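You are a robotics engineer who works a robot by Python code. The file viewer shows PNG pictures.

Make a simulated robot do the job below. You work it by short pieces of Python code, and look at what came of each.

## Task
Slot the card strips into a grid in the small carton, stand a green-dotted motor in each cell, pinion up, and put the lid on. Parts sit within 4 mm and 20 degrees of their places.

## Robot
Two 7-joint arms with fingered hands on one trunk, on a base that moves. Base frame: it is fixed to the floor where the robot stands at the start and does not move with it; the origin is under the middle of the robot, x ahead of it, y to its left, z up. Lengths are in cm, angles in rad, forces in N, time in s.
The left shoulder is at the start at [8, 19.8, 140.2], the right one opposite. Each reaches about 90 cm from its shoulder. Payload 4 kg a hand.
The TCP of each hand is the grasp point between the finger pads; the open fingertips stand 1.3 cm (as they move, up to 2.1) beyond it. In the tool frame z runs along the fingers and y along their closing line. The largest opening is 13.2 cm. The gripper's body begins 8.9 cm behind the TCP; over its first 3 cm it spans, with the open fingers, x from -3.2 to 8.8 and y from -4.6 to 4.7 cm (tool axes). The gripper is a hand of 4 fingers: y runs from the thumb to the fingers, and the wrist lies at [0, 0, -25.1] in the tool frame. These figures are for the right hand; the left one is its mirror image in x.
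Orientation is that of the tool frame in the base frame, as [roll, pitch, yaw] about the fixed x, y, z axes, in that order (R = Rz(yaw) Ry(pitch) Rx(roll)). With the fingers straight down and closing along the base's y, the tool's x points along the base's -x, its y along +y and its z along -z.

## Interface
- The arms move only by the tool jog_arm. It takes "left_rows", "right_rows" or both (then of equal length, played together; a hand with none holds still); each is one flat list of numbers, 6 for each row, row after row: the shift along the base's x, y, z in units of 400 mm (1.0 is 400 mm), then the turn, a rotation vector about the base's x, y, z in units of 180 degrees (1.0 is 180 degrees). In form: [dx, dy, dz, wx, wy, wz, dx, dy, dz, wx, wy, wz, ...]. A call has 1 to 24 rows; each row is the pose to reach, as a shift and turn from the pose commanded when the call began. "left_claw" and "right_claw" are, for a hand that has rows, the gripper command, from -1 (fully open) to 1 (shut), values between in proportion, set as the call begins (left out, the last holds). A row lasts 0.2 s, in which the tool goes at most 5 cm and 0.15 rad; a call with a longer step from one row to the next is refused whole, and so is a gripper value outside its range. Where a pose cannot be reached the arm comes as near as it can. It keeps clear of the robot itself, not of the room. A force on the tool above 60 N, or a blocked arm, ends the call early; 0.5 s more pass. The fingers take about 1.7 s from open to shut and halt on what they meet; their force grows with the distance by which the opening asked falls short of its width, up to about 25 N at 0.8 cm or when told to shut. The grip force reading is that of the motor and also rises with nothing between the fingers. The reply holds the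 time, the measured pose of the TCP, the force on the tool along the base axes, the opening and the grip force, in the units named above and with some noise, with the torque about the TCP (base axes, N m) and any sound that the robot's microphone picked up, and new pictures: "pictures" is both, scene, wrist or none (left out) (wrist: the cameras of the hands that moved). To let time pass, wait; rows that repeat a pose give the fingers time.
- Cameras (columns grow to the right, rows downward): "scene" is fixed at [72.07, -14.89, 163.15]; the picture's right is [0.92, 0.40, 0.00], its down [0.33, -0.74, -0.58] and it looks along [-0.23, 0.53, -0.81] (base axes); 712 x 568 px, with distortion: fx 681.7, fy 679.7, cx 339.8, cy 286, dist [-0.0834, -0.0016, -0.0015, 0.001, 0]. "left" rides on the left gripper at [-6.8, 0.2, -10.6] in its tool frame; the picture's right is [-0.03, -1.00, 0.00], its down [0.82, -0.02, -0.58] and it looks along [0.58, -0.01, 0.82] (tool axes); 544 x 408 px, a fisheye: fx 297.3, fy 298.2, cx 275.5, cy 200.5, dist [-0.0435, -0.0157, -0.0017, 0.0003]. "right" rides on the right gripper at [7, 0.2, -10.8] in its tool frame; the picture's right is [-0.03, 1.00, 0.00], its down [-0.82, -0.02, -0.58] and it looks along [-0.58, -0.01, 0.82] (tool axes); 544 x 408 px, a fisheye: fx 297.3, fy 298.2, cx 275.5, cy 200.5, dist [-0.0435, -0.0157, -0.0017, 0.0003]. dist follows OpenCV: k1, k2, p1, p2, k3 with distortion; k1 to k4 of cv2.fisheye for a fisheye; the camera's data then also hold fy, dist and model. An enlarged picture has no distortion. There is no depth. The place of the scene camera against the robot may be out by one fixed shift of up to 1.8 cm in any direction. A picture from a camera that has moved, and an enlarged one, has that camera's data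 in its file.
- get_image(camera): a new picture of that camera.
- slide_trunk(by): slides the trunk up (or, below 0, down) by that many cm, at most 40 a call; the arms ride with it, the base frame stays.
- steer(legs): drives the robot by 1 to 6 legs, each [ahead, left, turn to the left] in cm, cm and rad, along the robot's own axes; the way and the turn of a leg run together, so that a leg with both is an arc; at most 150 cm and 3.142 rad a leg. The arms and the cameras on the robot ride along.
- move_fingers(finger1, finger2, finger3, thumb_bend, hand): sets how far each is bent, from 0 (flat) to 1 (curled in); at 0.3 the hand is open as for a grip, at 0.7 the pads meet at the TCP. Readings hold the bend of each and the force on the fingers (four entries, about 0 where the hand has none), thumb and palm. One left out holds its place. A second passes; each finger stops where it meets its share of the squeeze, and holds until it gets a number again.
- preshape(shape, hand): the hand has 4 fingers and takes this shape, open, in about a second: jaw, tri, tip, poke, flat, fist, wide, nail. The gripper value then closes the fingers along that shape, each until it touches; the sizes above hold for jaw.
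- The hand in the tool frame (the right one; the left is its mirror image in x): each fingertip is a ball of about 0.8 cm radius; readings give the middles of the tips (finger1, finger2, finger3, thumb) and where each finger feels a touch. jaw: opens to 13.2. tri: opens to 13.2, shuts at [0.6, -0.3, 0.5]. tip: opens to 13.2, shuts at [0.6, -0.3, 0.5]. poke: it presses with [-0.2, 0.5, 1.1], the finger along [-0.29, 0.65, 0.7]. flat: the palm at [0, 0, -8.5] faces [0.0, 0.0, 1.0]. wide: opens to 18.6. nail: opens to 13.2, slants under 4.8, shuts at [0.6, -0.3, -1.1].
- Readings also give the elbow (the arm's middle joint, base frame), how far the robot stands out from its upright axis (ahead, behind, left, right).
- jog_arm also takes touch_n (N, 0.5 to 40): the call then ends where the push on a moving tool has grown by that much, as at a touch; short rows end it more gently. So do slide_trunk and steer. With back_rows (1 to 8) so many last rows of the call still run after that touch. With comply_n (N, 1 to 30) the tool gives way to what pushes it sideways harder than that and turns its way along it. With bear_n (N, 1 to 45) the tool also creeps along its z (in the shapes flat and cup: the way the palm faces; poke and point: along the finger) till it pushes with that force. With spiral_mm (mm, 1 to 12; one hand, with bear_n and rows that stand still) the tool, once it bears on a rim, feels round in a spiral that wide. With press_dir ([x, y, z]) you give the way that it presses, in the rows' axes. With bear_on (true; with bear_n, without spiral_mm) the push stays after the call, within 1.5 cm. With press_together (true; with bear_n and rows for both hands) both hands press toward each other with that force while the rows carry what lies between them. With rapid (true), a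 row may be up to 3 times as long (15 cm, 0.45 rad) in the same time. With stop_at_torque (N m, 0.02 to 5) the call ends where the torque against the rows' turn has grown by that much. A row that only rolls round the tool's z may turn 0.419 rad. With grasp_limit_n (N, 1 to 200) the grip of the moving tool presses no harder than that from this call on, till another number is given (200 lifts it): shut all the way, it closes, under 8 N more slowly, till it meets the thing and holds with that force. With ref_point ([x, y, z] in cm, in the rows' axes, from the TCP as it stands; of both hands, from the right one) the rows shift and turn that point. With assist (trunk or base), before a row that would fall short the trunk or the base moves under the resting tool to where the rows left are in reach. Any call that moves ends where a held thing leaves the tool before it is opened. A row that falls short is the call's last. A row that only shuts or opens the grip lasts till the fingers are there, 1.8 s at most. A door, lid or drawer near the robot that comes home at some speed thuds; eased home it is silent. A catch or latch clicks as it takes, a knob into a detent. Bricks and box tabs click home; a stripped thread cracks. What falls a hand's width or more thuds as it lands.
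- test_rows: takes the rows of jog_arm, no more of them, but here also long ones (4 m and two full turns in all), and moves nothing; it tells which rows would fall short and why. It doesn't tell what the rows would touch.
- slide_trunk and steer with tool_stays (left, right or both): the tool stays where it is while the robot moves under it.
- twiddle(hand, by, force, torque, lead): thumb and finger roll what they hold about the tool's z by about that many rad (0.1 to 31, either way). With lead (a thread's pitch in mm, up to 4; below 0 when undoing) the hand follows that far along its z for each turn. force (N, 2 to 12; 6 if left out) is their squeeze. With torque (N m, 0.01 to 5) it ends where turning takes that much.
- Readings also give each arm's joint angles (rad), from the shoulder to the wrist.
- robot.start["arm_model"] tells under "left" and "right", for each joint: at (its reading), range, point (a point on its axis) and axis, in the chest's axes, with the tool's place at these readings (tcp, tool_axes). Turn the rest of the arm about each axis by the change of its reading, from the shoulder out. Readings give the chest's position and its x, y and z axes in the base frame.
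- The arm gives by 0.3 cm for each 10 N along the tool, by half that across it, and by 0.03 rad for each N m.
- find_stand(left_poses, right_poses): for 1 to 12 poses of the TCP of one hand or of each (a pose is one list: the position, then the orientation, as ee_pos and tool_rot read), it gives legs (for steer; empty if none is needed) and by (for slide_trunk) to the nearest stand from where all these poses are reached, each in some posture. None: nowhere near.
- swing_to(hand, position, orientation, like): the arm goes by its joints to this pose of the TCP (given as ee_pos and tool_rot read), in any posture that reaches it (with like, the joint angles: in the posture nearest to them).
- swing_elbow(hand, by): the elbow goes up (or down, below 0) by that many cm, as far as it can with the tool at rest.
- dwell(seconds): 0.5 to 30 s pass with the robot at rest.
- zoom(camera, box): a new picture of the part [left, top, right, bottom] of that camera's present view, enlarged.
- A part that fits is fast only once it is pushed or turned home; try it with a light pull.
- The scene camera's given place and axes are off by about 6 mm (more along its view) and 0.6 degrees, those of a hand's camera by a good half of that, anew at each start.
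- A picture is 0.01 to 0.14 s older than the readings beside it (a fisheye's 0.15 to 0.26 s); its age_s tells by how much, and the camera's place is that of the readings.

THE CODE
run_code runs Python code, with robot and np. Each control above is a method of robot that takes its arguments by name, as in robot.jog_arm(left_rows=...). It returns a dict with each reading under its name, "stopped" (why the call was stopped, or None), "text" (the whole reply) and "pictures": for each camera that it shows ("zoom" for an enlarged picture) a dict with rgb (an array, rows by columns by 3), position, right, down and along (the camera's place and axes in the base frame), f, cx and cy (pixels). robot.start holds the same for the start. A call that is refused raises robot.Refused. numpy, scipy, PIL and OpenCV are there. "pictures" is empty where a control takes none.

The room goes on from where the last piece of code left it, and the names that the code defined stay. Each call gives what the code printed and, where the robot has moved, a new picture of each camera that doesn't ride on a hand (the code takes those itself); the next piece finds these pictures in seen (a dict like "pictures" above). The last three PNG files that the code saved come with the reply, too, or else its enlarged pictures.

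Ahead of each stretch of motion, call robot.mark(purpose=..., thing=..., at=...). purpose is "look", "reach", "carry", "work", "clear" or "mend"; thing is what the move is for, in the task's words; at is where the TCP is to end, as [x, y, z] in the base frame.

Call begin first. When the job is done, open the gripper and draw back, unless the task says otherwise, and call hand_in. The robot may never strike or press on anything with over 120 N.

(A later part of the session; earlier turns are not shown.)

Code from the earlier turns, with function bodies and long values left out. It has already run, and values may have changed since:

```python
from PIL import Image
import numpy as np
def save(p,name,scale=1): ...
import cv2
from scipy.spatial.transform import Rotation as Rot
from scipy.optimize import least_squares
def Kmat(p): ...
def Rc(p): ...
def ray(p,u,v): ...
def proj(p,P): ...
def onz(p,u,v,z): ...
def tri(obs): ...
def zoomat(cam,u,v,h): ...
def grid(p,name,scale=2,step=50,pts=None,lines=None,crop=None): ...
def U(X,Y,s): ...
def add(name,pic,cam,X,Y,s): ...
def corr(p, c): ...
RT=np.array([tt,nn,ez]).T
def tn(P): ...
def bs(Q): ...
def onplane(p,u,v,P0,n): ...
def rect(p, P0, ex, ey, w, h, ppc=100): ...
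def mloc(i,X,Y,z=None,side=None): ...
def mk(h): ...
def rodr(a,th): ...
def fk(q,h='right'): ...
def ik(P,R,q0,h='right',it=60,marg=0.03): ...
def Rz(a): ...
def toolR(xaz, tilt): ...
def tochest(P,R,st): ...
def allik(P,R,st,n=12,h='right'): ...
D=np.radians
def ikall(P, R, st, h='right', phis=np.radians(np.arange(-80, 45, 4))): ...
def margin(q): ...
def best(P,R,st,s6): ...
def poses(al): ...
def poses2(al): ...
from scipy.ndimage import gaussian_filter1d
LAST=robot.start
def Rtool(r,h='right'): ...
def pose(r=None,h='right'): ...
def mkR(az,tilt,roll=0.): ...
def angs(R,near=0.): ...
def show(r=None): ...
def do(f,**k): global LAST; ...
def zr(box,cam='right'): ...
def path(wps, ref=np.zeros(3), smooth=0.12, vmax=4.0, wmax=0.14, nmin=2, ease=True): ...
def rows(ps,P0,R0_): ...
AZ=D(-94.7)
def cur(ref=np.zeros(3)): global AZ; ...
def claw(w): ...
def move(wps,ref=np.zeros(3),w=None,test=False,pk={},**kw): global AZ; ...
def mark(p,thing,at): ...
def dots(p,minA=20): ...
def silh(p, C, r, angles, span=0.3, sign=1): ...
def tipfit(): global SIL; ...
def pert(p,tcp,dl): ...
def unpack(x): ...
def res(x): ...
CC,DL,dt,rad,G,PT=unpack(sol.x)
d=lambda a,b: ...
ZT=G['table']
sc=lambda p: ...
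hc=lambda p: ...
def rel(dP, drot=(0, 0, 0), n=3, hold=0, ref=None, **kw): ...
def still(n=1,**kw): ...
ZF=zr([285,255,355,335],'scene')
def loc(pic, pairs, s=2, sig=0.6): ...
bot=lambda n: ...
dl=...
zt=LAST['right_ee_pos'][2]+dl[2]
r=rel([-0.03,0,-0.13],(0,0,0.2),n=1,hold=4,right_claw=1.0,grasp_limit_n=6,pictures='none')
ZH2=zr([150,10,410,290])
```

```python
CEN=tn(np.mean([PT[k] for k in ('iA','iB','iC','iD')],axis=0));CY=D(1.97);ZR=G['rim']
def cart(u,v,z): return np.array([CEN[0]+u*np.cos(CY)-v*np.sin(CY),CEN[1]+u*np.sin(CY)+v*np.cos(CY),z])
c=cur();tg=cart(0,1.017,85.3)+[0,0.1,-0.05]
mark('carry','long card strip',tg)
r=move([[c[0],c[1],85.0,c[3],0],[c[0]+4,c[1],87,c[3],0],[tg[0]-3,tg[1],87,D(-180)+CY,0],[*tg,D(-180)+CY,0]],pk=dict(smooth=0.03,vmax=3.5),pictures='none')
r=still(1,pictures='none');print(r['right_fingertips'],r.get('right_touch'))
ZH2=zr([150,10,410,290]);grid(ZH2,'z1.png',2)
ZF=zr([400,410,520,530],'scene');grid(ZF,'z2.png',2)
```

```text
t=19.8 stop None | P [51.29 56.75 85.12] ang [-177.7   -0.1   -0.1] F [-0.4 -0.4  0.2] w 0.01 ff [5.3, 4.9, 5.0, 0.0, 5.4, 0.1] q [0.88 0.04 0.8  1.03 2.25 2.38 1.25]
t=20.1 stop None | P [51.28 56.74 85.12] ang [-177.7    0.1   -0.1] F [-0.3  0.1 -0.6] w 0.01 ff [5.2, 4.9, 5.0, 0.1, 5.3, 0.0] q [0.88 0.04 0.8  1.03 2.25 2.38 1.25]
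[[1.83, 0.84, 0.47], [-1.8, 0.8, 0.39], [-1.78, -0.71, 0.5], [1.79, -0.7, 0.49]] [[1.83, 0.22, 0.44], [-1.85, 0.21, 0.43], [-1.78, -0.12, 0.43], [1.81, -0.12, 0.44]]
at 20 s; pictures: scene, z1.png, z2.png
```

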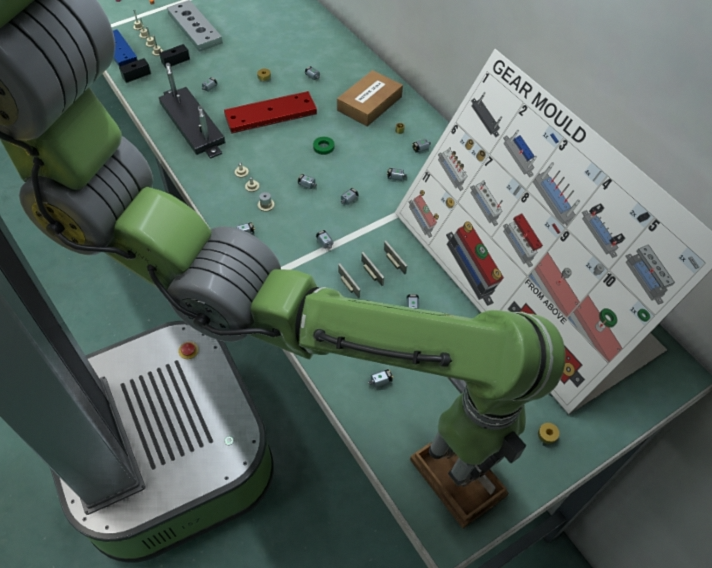

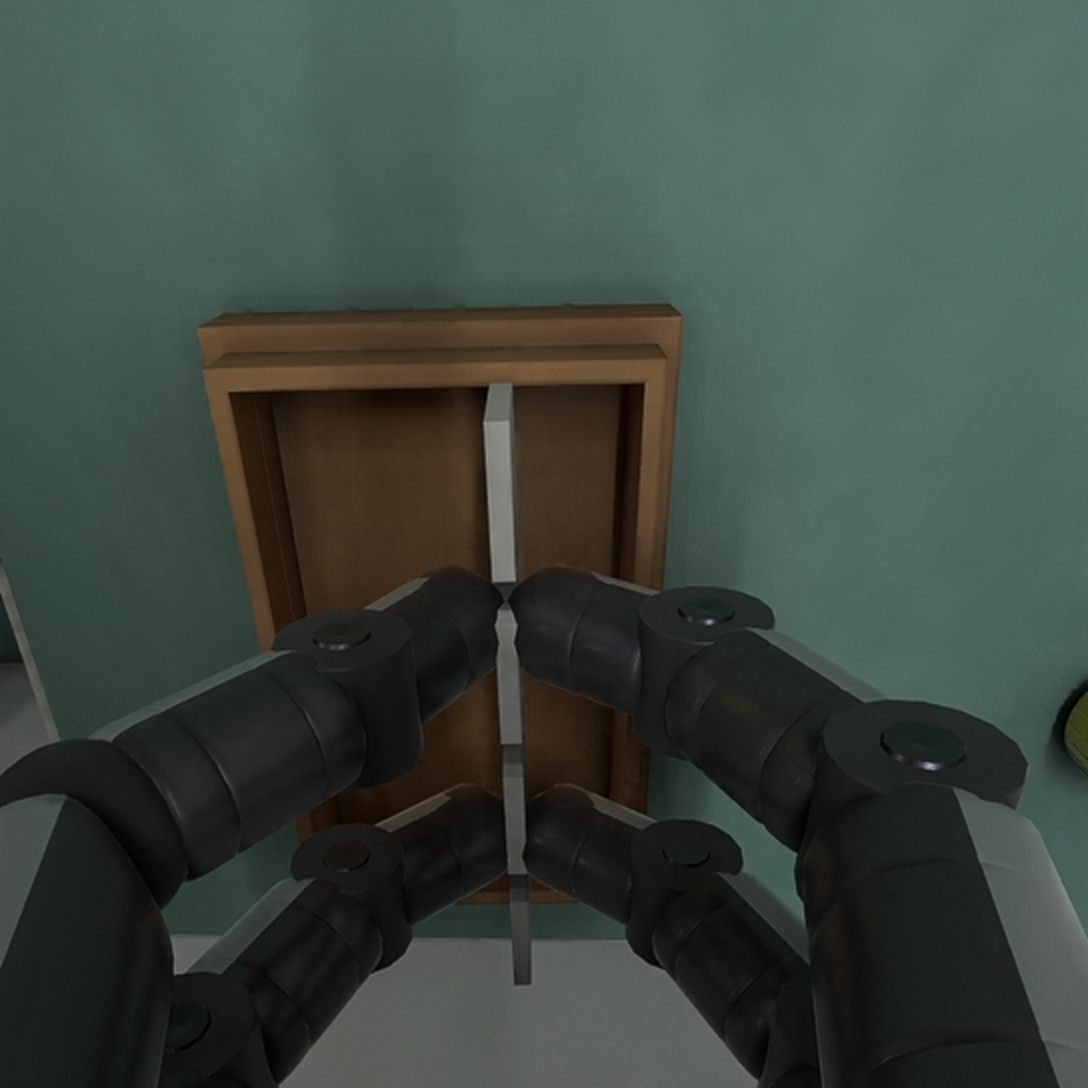

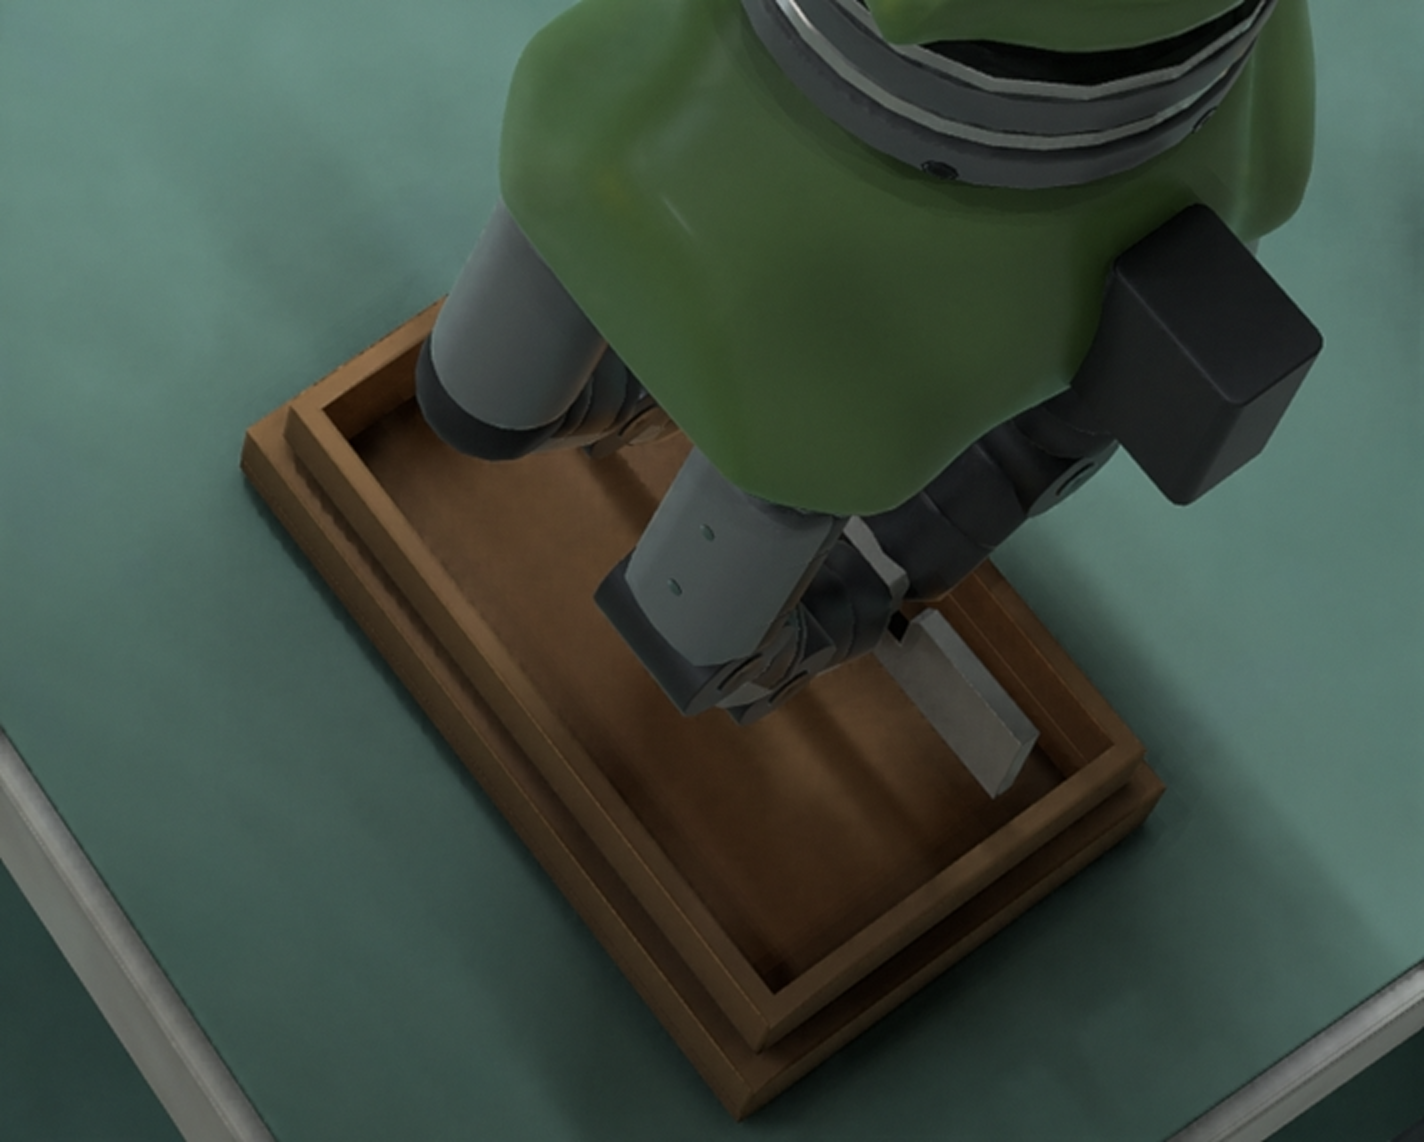

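```python
def T4(R,p): M=np.eye(4);M[:3,:3]=R;M[:3,3]=p;return M
def ap(M,P): return np.array(P,float)@M[:3,:3].T+M[:3,3]
def dT(x): return T4(Rot.from_rotvec(x[3:6]).as_matrix(),x[:3])
def loop(P): return [(P[i],P[(i+1)%len(P)]) for i in range(len(P))]
def rectl(a,b,z): return loop([(-a,-b,z),(a,-b,z),(a,b,z),(-a,b,z)])
CA,CB,HR,HL,FL=4.71,2.9,2.53,1.32,0.3
def carton_model():
    E=rectl(CA,CB,HR)+rectl(CA+.3,CB+.3,HR)+rectl(CA+.65,CB+.63,HL)
    E+=[((sx*(CA+.65),sy*(CB+.63),0.1),(sx*(CA+.65),sy*(CB+.63),HL)) for sx in(1,-1) for sy in(1,-1)]
    B=[]
    for s in(1,-1):
        B+=[((s*(CA+.15),0,HR/2),(.15,CB+.3,HR/2)),((0,s*(CB+.15),HR/2),(CA+.3,.15,HR/2)),((s*(CA+.325),0,HL/2),(.325,CB+.63,HL/2)),((0,s*(CB+.315),HL/2),(CA+.65,.315,HL/2))]
    return dict(E=E,B=B)
SH=2.06;SLU=[-2.425,0,2.425];SLV=[-1.017,1.017]
def strip_model(long):
    # origin: middle of the bottom edge; x along the strip
    L=4.66 if long else 2.835;E=[];B=[];h=.15;w=.185;c=.12
    if long:
        xs=[-L]+[x for s in SLU for x in(s-w,s+w)]+[L]
        for i in range(4):
            a,b=xs[2*i],xs[2*i+1];B.append((((a+b)/2,0,SH*.75),((b-a)/2,h,SH/4)))
            a2=a+(c if i else 0);b2=b-(c if i<3 else 0)
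            E+=loop([(a2,-h,SH),(b2,-h,SH),(b2,h,SH),(a2,h,SH)])
            for y in(-h,h):
                if i: E.append(((a,y,SH/2),(a,y,SH-c)))
                if i<3: E.append(((b,y,SH/2),(b,y,SH-c)))
        B.append(((0,0,SH/4),(L,h,SH/4)));E+=rectl(L,h,0)
    else:
        E+=rectl(L,h,SH);B.append(((0,0,SH*.76),(L,h,SH*.24)))
        xs=[-L]+[x for s in SLV for x in(s-w,s+w)]+[L]
        for i in range(3):
            a,b=xs[2*i],xs[2*i+1];B.append((((a+b)/2,0,SH*.26),((b-a)/2,h,SH*.26)))
            a2=a+(c if i else 0);b2=b-(c if i<2 else 0)
            for y in(-h,h):
                E.append(((a2,y,0),(b2,y,0)))
                if i: E.append(((a,y,c),(a,y,SH*.52)))
                if i<2: E.append(((b,y,c),(b,y,SH*.52)))
        E+=[((s*L,-h,0),(s*L,h,0)) for s in(1,-1)]
    E+=[((s*L,y,0),(s*L,y,SH)) for s in(1,-1) for y in(-h,h)]
    return dict(E=E,B=B)
MC,ML,MS=carton_model(),strip_model(True),strip_model(False)
def hand_occ(r):
    M=T4(Rtool(r),r['right_ee_pos']);caps=[]
    for b in np.array(r['right_fingertips']):
        s=np.sign(b[1]);y=abs(b[1]);sl=D(41-3.5*(y-1.0))
        j2=b+2.35*np.array([0,s*np.sin(sl),-np.cos(sl)]);j1=np.array([b[0],s*(4.1+0.45*(y-1.47)),-4.6]);j0=np.array([b[0],s*2.9,-9])
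        caps+=[(b,j2,0.92),(j2,j1,1.3),(j1,j0,1.45)]
    caps.append((np.array([0,0,-15.]),np.array([0,0,-28.]),5))
    return M,[(ap(M,a),ap(M,b),rr) for a,b,rr in caps]
HB_S=[((0,0,-12.8),(3.4,4.8,4.2)),((-4,0,-11.6),(1.4,1.2,2)),((5.8,0.2,-11),(3,1.9,2.2))];HB_H=[((0,0,-12.8),(3.2,4.6,4.1))]
def visible(o,P,boxes,caps):
    vis=np.ones(len(P),bool)
    for M,c,h in boxes:
        Mi=np.linalg.inv(M);a=ap(Mi,o)-c;b=ap(Mi,P)-c;dd=b-a;h=np.array(h)-0.02
        with np.errstate(all='ignore'): t1=(-h-a)/dd;t2=(h-a)/dd
        lo=np.minimum(t1,t2).max(1);hi=np.maximum(t1,t2).min(1);vis&=~((lo<hi)&(lo<1)&(hi>0))
    dd=P-o;L=np.linalg.norm(dd,axis=1);u=dd/L[:,None]
    for a,b,rr in caps:
        for f in np.linspace(0,1,7):
            c=a+(b-a)*f;t=np.clip(u@(c-o),0,L);vis&=np.linalg.norm(o+u*t[:,None]-c,axis=1)>rr
    return vis
def samples(m,step=0.12):
    P=[];Tn=[]
    for a,b in m['E']:
        a,b=np.array(a,float),np.array(b,float);L=np.linalg.norm(b-a);n=max(1,int(round((L-0.1)/step)))
        for k in range(n): P.append(a+(b-a)*(0.05+(L-0.1)*(k+.5)/n)/L if L>0.15 else (a+b)/2);Tn.append((b-a)/L)
    return np.array(P),np.array(Tn)
def pinh(q,P): Q=(P-q['position'])@q['_R'];return Q[:,:2]/Q[:,2:]*q['f']+[q['cx'],q['cy']]
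def fit(views,objs,r=None,hsig=(0.15,0.004),radii=(0.14,0.08,0.05,0.04),dl0=None,out=None,gain=1.3,verbose=True):
    # views: [(pic,'h'|'s')]; objs: dicts m (model), T (4x4, base), sig (6; 0 = fixed), held (rides on the hand)
    r=r or LAST;Tc=np.array(r['right_ee_pos'],float);HM,caps0=hand_occ(r)
    for o in objs: o['S']=samples(o['m']) if o['m']['E'] else (np.zeros((0,3)),)*2;o.setdefault('sig',np.zeros(6));o['sig']=np.array(o['sig'],float)
    sig=np.concatenate([[hsig[0]]*3,[hsig[1]]*3]+[o['sig'] for o in objs]);fr=sig>0;x=np.zeros(len(sig))
    if dl0 is not None: x[:6]=dl0
    base=[hc(p) if k=='h' else sc(p) for p,k in views]
    ims=[cv2.GaussianBlur(np.log(p['rgb'].astype(np.float32)+25),(0,0),0.7) for p,k in views]
    def state(x):
        H=T4(np.eye(3),Tc)@dT(x[:6])@T4(np.eye(3),-Tc);Rm=H[:3,:3]
        cams=[]
        for q,(p,k) in zip(base,views):
            q=dict(q);R=np.array([q['right'],q['down'],q['along']]).T
            if k=='h': q['position']=ap(H,q['position']);R=Rm@R
            q['_R']=R;cams.append(q)
        return H,cams,[(H if o.get('held') else np.eye(4))@o['T']@dT(x[6+6*i:12+6*i]) for i,o in enumerate(objs)]
    for rad_ in radii:
        H,cams,Ts=state(x);meas=[]
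        boxes=[(T,np.array(c),h) for o,T in zip(objs,Ts) for c,h in o['m']['B']];caps=[(ap(H,a),ap(H,b),rr) for a,b,rr in caps0]
        for vi,(q,(p,k)) in enumerate(zip(cams,views)):
            bx=boxes+[(H@HM,np.array(c),h) for c,h in (HB_H if k=='h' else HB_S)]
            for oi,(o,T) in enumerate(zip(objs,Ts)):
                Pl,Tl=o['S']
                if not len(Pl): continue
                P=ap(T,Pl);uv=pinh(q,P);tg=pinh(q,ap(T,Pl+0.01*Tl))-uv;tl=np.linalg.norm(tg,axis=1);tg/=tl[:,None];nr=np.c_[-tg[:,1],tg[:,0]]
                ppc=q['f']/((P-q['position'])@q['_R'][:,2]);Hh,Ww=p['rgb'].shape[:2]
                ok=visible(q['position'],P,bx,caps if k=='s' else caps[:-1])&(uv[:,0]>6)&(uv[:,1]>6)&(uv[:,0]<Ww-7)&(uv[:,1]<Hh-7)&(tl>0.003*ppc)&(ppc>0)
                idx=np.where(ok)[0]
                if not len(idx): continue
                Rp=np.maximum(rad_*ppc[idx],2.0);s=np.linspace(-1,1,41)[None]*Rp[:,None];prof=0
                for tau in(-1.5,0,1.5):
                    pos=(uv[idx,None]+tau*tg[idx,None]+s[...,None]*nr[idx,None]).astype(np.float32);dn=0.6*nr[idx,None].astype(np.float32)
                    prof=prof+(cv2.remap(ims[vi],*np.moveaxis(pos+dn,2,0),cv2.INTER_CUBIC)-cv2.remap(ims[vi],*np.moveaxis(pos-dn,2,0),cv2.INTER_CUBIC))/3
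                g=gaussian_filter1d(np.linalg.norm(prof,axis=2),1.0,axis=1);pk=np.zeros_like(g,bool);pk[:,1:-1]=(g[:,1:-1]>g[:,:-2])&(g[:,1:-1]>=g[:,2:])
                sco=np.where(pk&(g>0.05),np.sqrt(g)*np.exp(-np.linspace(-1,1,41)**2/0.8),0);j=sco.argmax(1);good=sco.max(1)>0;ii=np.arange(len(idx))
                j=np.clip(j,1,39);y0,y1,y2=g[ii,j-1],g[ii,j],g[ii,j+1];off=s[ii,j]+np.clip((y0-y2)/(2*(y0-2*y1+y2)-1e-9),-.5,.5)*Rp/20
                meas.append((vi,oi,idx[good],(uv[idx]+off[:,None]*nr[idx])[good],nr[idx][good],np.minimum(1,y1[good]/0.15)))
        def f(z):
            xx=x.copy();xx[fr]=z;H,cams,Ts=state(xx);o_=[]
            for vi,oi,idx,m_,n_,w_ in meas:
                e=np.sum((pinh(cams[vi],ap(Ts[oi],objs[oi]['S'][0][idx]))-m_)*n_,1)/0.5
                sc_=max(1.,rad_/0.04);o_.append(0.6*w_*np.sign(e)*sc_*np.sqrt(np.log1p((e/sc_)**2)))
            return np.concatenate(o_+[z/sig[fr]])
        so=least_squares(f,x[fr],x_scale=sig[fr],max_nfev=25);x[fr]=so.x
    H,cams,Ts=state(x);sd=np.zeros(len(x));sd[fr]=np.sqrt(np.diag(np.linalg.inv(so.jac.T@so.jac)))
    errs=[(vi,oi,np.sum((pinh(cams[vi],ap(Ts[oi],objs[oi]['S'][0][idx]))-m_)*n_,1)) for vi,oi,idx,m_,n_,w_ in meas]
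    if verbose: print('  fit (view,obj,n,median px):',[(vi,oi,len(e),round(float(np.median(abs(e))),2)) for vi,oi,e in errs if len(e)])
    if out:
        for vi,(p,k) in enumerate(views):
            if vi>=len(out) or not out[vi]: continue
            im=cv2.resize((255*(p['rgb']/255.)**(1/gain)).astype(np.uint8),None,fx=2,fy=2,interpolation=cv2.INTER_CUBIC)
            for (v2,oi,idx,m_,n_,w_),(_,_,e) in zip(meas,errs):
                if v2!=vi or not len(idx): continue
                for (u,v),ee in zip(pinh(cams[vi],ap(Ts[oi],objs[oi]['S'][0][idx])),e): cv2.circle(im,(int((u*2+.5)*16),int((v*2+.5)*16)),22,(255,255,0) if abs(ee)<1 else (255,0,0),-1,cv2.LINE_AA,4)
            Image.fromarray(im).save(out[vi])
    return dict(dl=x[:6],H=H,tool=H@HM,T=Ts,sd=sd,cams=cams)
TCAR=T4(RT@Rz(CY),bs([CEN[0],CEN[1],ZT]))
def inC(T,TC=None):
    M=np.linalg.inv(TCAR if TC is None else TC)@T;return M[:3,3].round(3),np.degrees(Rot.from_matrix(M[:3,:3]).as_euler('xyz')).round(2)
def toolT(r=None): r=r or LAST;return T4(Rtool(r),r['right_ee_pos'])
INH=T4(np.diag([-1,1,-1.]),[0.0,0.05,0.22+SH])
ZH3=zr([195,40,375,190]);
F=fit([(ZH2,'h'),(ZF,'s'),(ZH3,'h')],[dict(m=MC,T=TCAR,sig=[.05,.05,0,0,0,.005]),dict(m=ML,T=toolT()@INH,held=True,sig=[.1,.05,.1,.05,.02,.02])],out=['z1.png','z2.png','z3.png'])
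print('carton',inC(F['T'][0]),'strip',inC(F['T'][1],F['T'][0]),'tool',inC(F['tool'],F['T'][0]),'dl',tn(F['dl'][:3]),'in hand',inC(F['T'][1],F['tool']),F['sd'],sep='\n')
```

```text
fit (view,obj,n,median px): [(0, 0, 222, 0.35), (0, 1, 224, 0.2), (1, 0, 540, 0.37), (1, 1, 58, 0.58), (2, 0, 173, 0.35), (2, 1, 155, 0.2)]
carton
(array([-0.003, -0.024,  0.   ]), array([0.  , 0.  , 0.07]))
strip
(array([-0.223,  1.158,  2.945]), array([-1.09,  4.79,  0.66]))
tool
(array([0.021, 1.214, 4.994]), array([ 179.87,   -1.  , -179.65]))
dl
[ 0.05   0.037 -0.184]
in hand
(array([ 0.208, -0.059,  2.053]), array([178.78,  -3.79, 179.69]))
[0.007 0.007 0.013 0.002 0.002 0.001 0.002 0.002 0.    0.    0.    0.001 0.011 0.002 0.02  0.001 0.003 0.001]
at 20 s; pictures: z1.png, z2.png, z3.png
```

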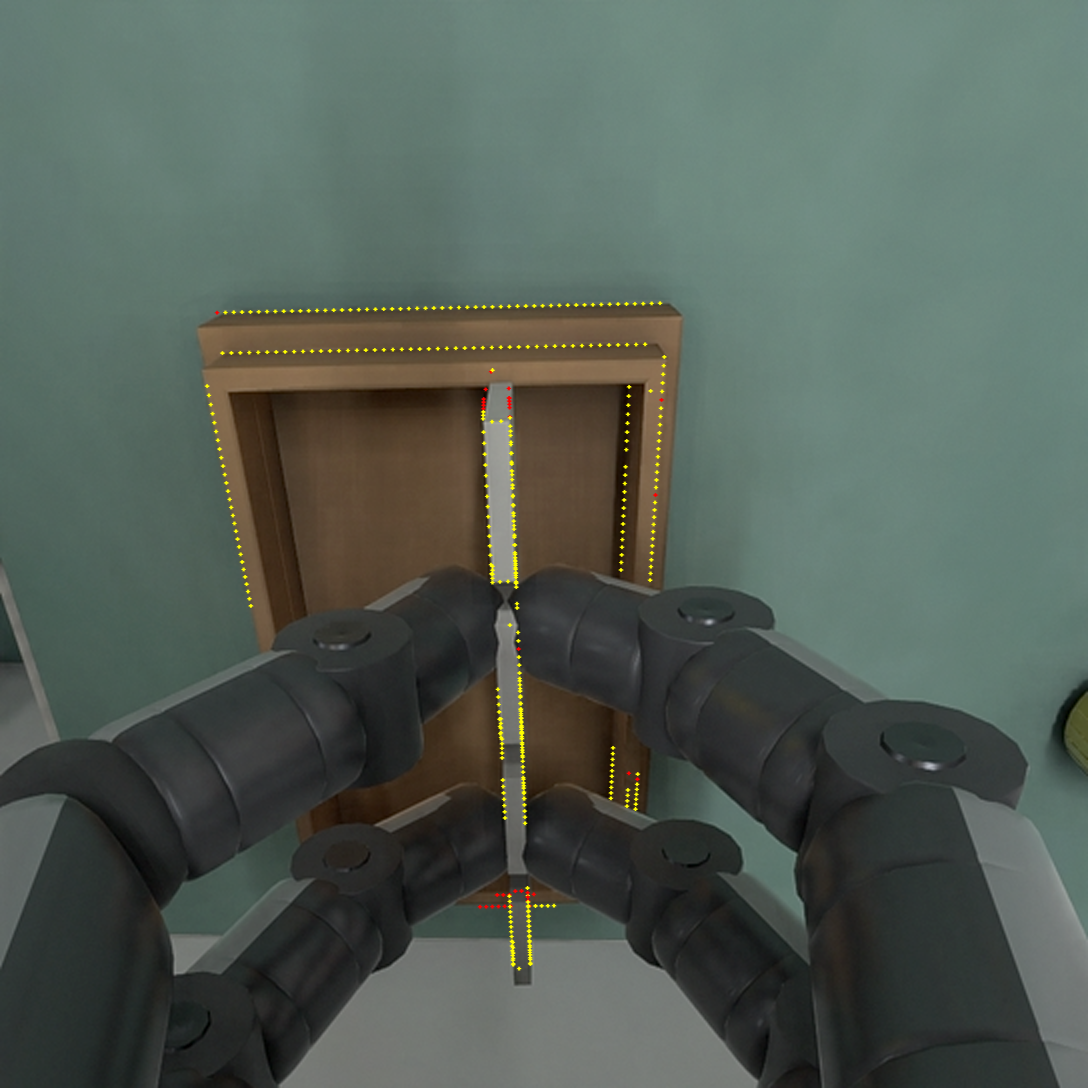

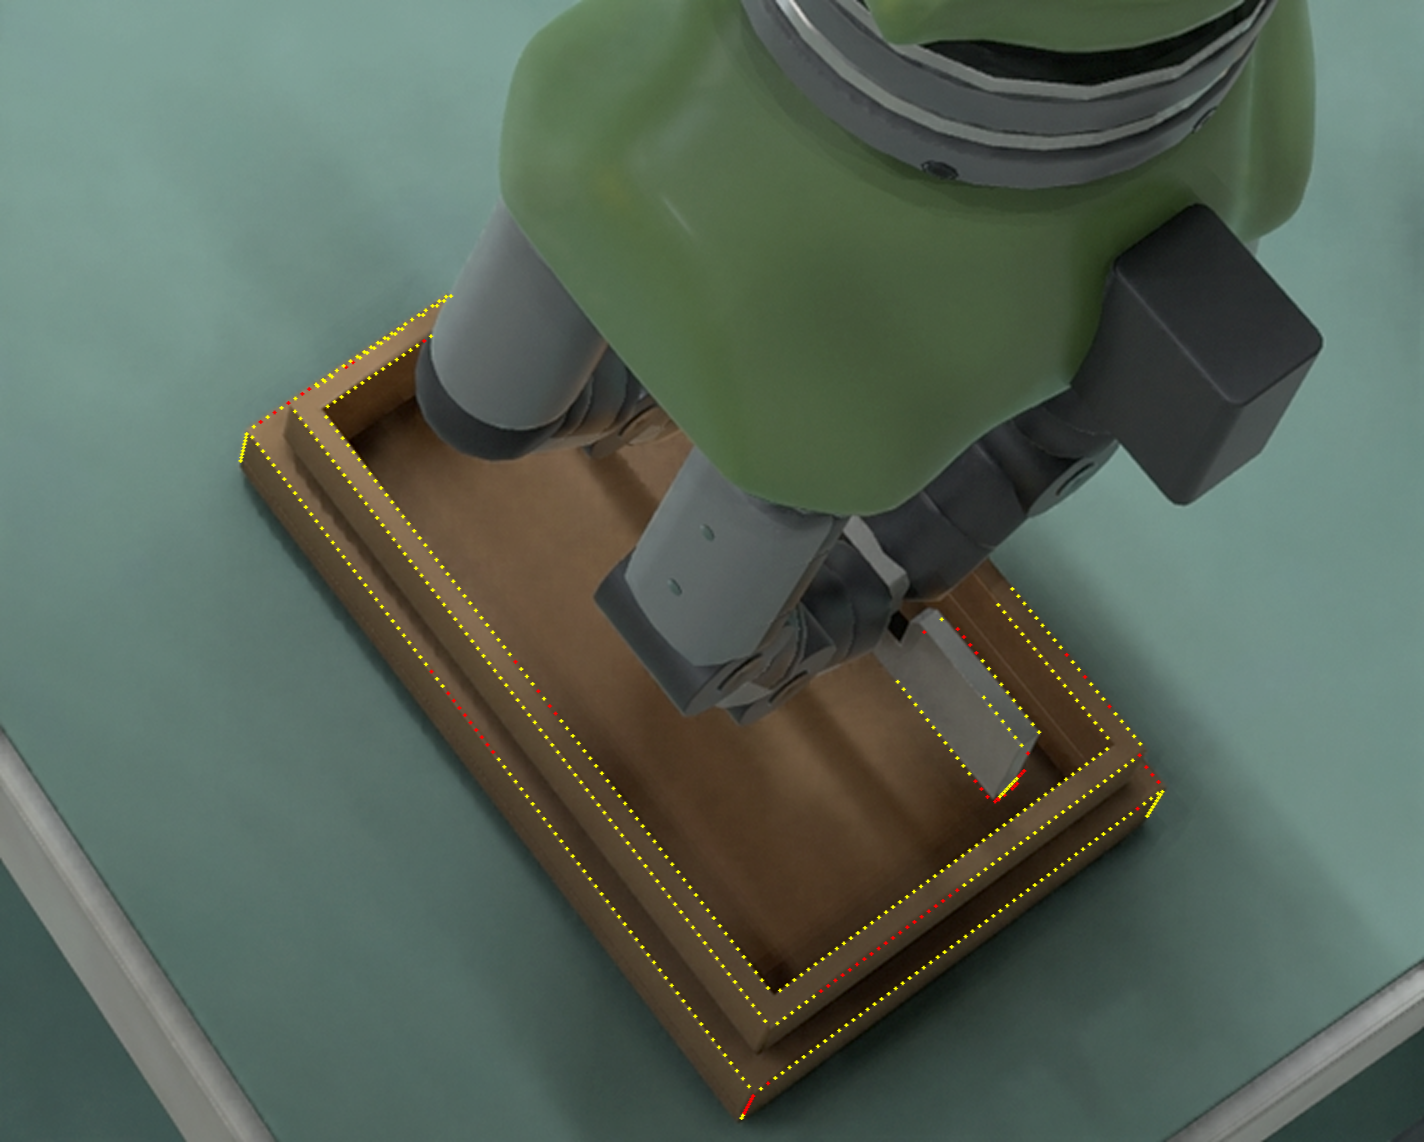

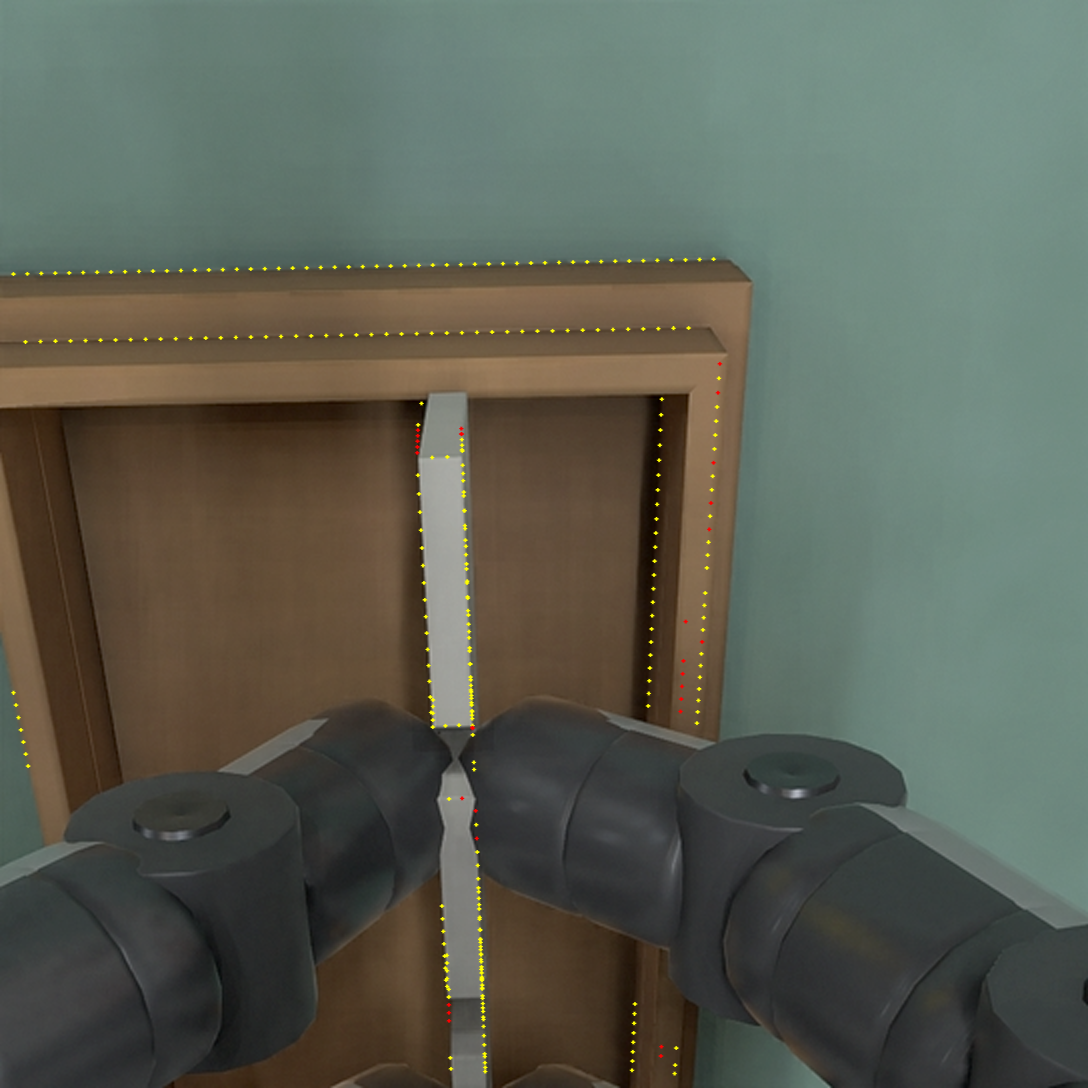

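```python
import inspect
def seed(views,objs,pts,r=None,hsig=(0.2,0.005),s=2):
    r=r or LAST;Tc=np.array(r['right_ee_pos'],float)
    sig=np.concatenate([[hsig[0]]*3,[hsig[1]]*3]+[np.array(o.get('sig',np.zeros(6)),float) for o in objs]);fr=sig>0
    def st(z):
        x=np.zeros(len(sig));x[fr]=z;H=T4(np.eye(3),Tc)@dT(x[:6])@T4(np.eye(3),-Tc)
        return x,H,[o['T']@dT(x[6+6*i:12+6*i]) for i,o in enumerate(objs)]
    def f(z):
        x,H,Ts=st(z);o_=[]
        for vi,oi,P,X,Y in pts:
            p,k=views[vi];q=pert(hc(p),Tc,x[:6]) if k=='h' else sc(p)
            o_.append((proj(q,ap((H if objs[oi].get('held') else np.eye(4))@Ts[oi],P))[0]-U(X,Y,s))/0.6)
        return np.concatenate(o_+[z/sig[fr]])
    so=least_squares(f,np.zeros(fr.sum()),x_scale=sig[fr]);x,H,Ts=st(so.x);print('  seed cost',round(so.cost,1),'worst px',np.abs(so.fun[:2*len(pts)]).max().round(1)*0.6)
    for o,T in zip(objs,Ts): o['T']=T
    return x[:6]
MC['E']=MC['E']+rectl(CA+.3,CB+.3,HL)+rectl(CA+.65,CB+.63,0.0)
views=[(ZH2,'h'),(ZF,'s'),(ZH3,'h')];objs=[dict(m=MC,T=TCAR,sig=[.05,.05,0,0,0,.005]),dict(m=ML,T=toolT()@INH,held=True,sig=[.1,.05,.1,.05,.02,.02])]
pts=[(0,0,(-CA,-CB,HR),229,392),(0,0,(-CA,CB,HR),645,384),(0,0,(-CA-.3,CB+.3,HR),667,359),(0,0,(-CA-.3,-CB-.3,HR),203,368),(0,0,(-CA-.65,CB+.63,HL),683,317),(0,0,(-CA-.65,-CB-.63,HL),198,327),(0,0,(-CA-.65,CB+.63,0),671,304),
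 (0,1,(-4.66,0,SH),497,421),(0,1,(-4.66,0,0),502,383),(0,1,(4.66,0,SH),522.5,984),(1,1,(4.66,.15,SH),1039,732),(1,1,(4.66,-.15,0),993,797),(1,0,(CA,-CB,HR),774,995),(1,0,(-CA,-CB,HR),324,409),(1,0,(CA,CB,HR),1112,744)]
dl=seed(views,objs,pts)
def rep(F,k=1):
    print('carton',*inC(F['T'][0]),'| tool',*inC(F['tool'],F['T'][0]),'| dl',tn(F['dl'][:3]))
    for i in range(1,len(F['T'])): print(' obj',i,*inC(F['T'][i],F['T'][0]))
    if k: print(' in hand',*inC(F['T'][k],F['tool']))
F=fit(views,objs,dl0=dl,radii=(0.06,0.04,0.04),out=['z1.png','z2.png','z3.png']);rep(F)
```

```text
seed cost 7.9 worst px 0.8999999999999999
  fit (view,obj,n,median px): [(0, 0, 452, 0.15), (0, 1, 192, 0.19), (1, 0, 811, 0.39), (1, 1, 92, 0.3), (2, 0, 370, 0.22), (2, 1, 129, 0.21)]
carton [ 0.001 -0.023  0.   ] [0.   0.   0.07] | tool [-0.231  1.004  5.18 ] [-179.47   -0.06 -179.76] | dl [-0.191 -0.181  0.002]
 obj 1 [-0.204  0.988  3.106] [-0.07 -0.15  0.7 ]
 in hand [-0.03   0.003  2.074] [-179.55    0.22  179.55]
at 20 s; pictures: z1.png, z2.png, z3.png
```

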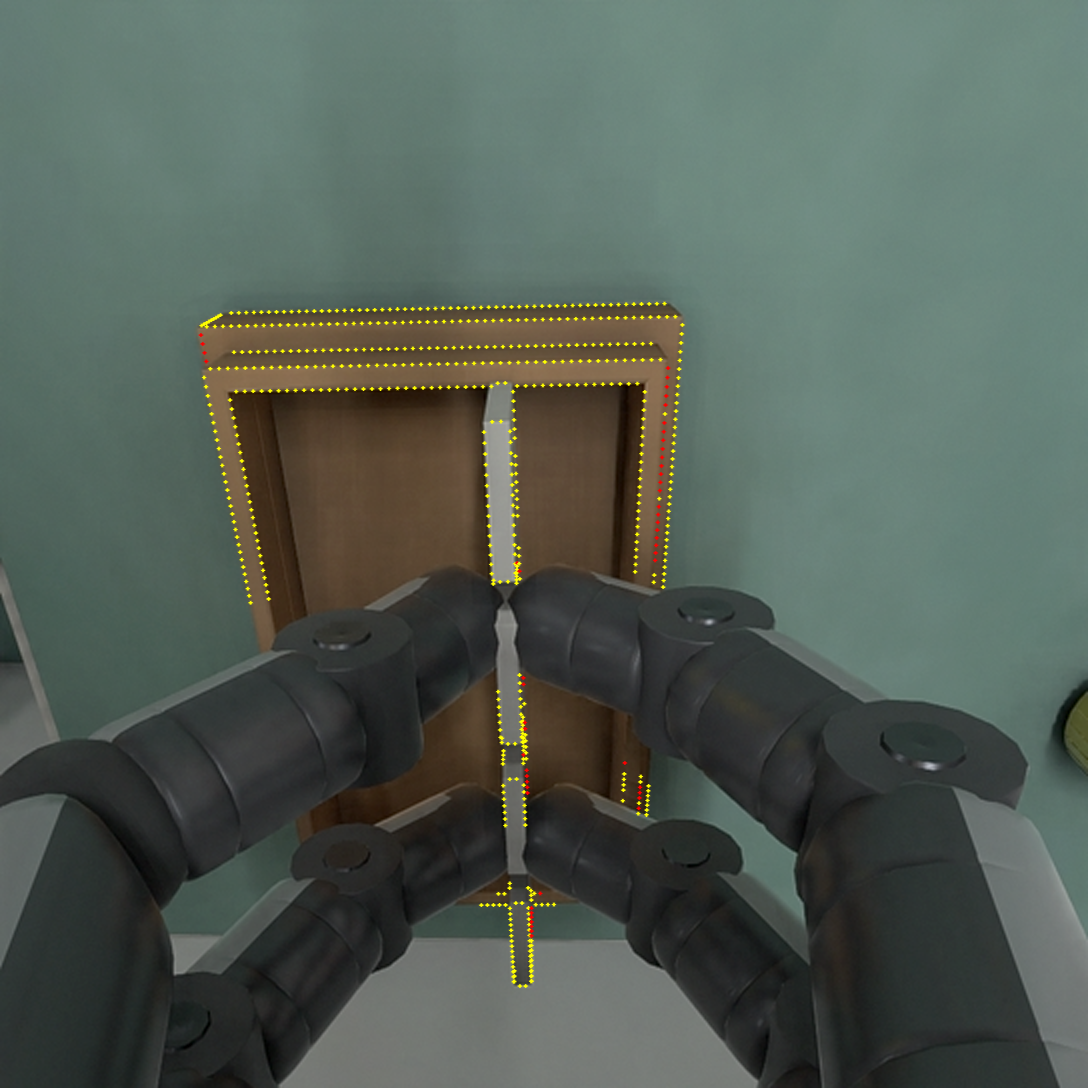

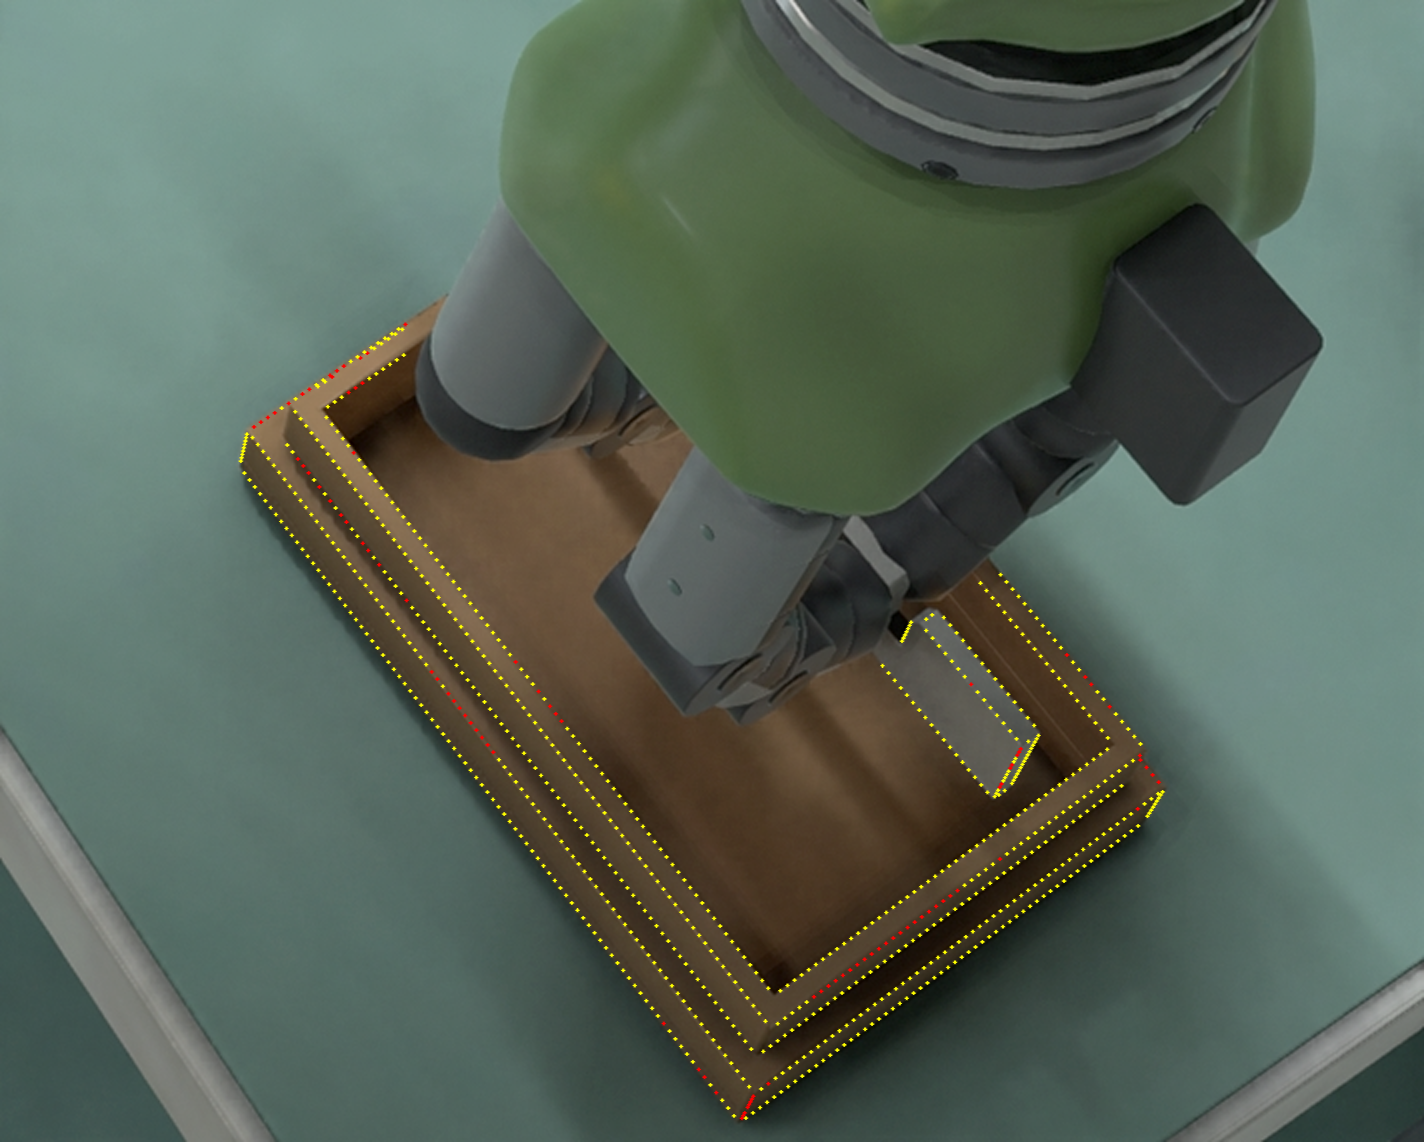

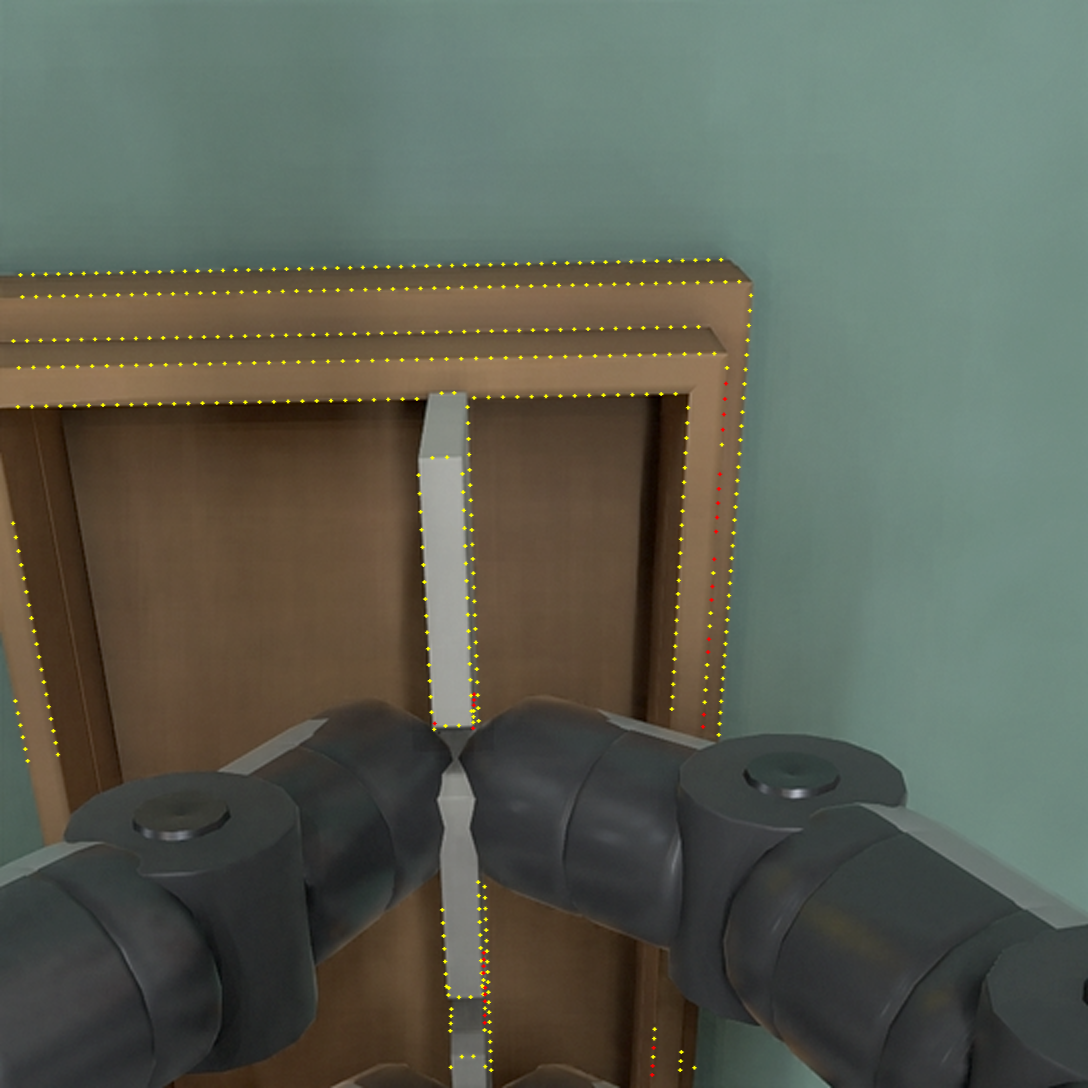

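```python
TCAR=F['T'][0]
for X,Y in[(272,394),(305,618)]: print('floor',ap(np.linalg.inv(TCAR),onplane(pert(hc(ZH2),np.array(LAST['right_ee_pos']),F['dl']),*U(X,Y,2),ap(TCAR,[0,-CB,0]),TCAR[:3,1])))
def Tc_(u,v,z,yaw=0,rx=0,ry=0): return T4(Rot.from_euler('xyz',[rx,ry,yaw],degrees=True).as_matrix(),[u,v,z])
def goto(F,k,Tgoal,n=3,hold=1,rot=1.0,**kw):
    # move so that held object k gets to Tgoal (carton frame); keeps the predicted true tool pose in PRED
    global PRED,INH
    Tg=F['T'][0]@Tgoal;To=F['T'][k];w=Rot.from_matrix(Tg[:3,:3]@To[:3,:3].T).as_rotvec()*rot;ref=To[:3,3]-F['tool'][:3,3]
    INH=np.linalg.inv(F['tool'])@To
    PRED=T4(Rot.from_rotvec(w).as_matrix()@To[:3,:3],Tg[:3,3])@np.linalg.inv(INH)
    kw.setdefault('pictures','none')
    return rel(tn(Tg[:3,3]-To[:3,3]),np.degrees(tn(w)),n=n,hold=hold,ref=tn(ref),**kw)
def dlpred(T=None):
    T=PRED if T is None else T
    return np.r_[T[:3,3]-np.array(LAST['right_ee_pos']),Rot.from_matrix(T[:3,:3]@Rtool(LAST).T).as_rotvec()]
r=goto(F,1,Tc_(0,1.017,2.68))
def look(held,others=(),hb=([150,10,410,290],[195,40,375,190]),sb=[400,410,520,530],dl0=None,radii=(0.1,0.06,0.04,0.04),out=('z1.png','z2.png'),hs=[.03,.03,.03,.01,.005,.005],cs=[.05,.05,0,0,0,.005]):
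    global views,objs
    views=[(zr(hb[0]),'h'),(zr(sb,'scene'),'s')]+[(zr(b_),'h') for b_ in hb[1:]]
    objs=[dict(m=MC,T=TCAR,sig=cs)]+([dict(m=held,T=toolT()@INH,held=True,sig=hs)] if held else [])+[dict(o) for o in others]
    F=fit(views,objs,dl0=dlpred() if dl0 is None else dl0,radii=radii,out=out);rep(F,1 if held else 0);return F
F=look(ML)
```

```text
floor [-4.201 -2.9    0.305]
floor [-0.387 -2.9    0.617]
t=21.3 stop None | P [51.5  56.72 84.91] ang [-178.3    0.3    0.1] F [ 0.  -0.4 -0.6] w 0.01 ff [5.4, 5.2, 5.2, 0.1, 5.2, 0.0] q [0.88 0.04 0.81 1.   2.27 2.35 1.28]
  fit (view,obj,n,median px): [(0, 0, 445, 0.14), (0, 1, 188, 0.18), (1, 0, 809, 0.39), (1, 1, 83, 0.63), (2, 0, 339, 0.2), (2, 1, 119, 0.23)]
carton [-0.     0.001  0.   ] [0.   0.   0.01] | tool [0.017 0.991 4.994] [-179.38   -0.29  179.6 ] | dl [-0.162 -0.163  0.026]
 obj 1 [0.004 1.021 2.858] [-1.98  0.16  0.58]
 in hand [0.002 0.053 2.136] [178.64   0.14 179.03]
at 21 s; pictures: scene, z1.png, z2.png
```

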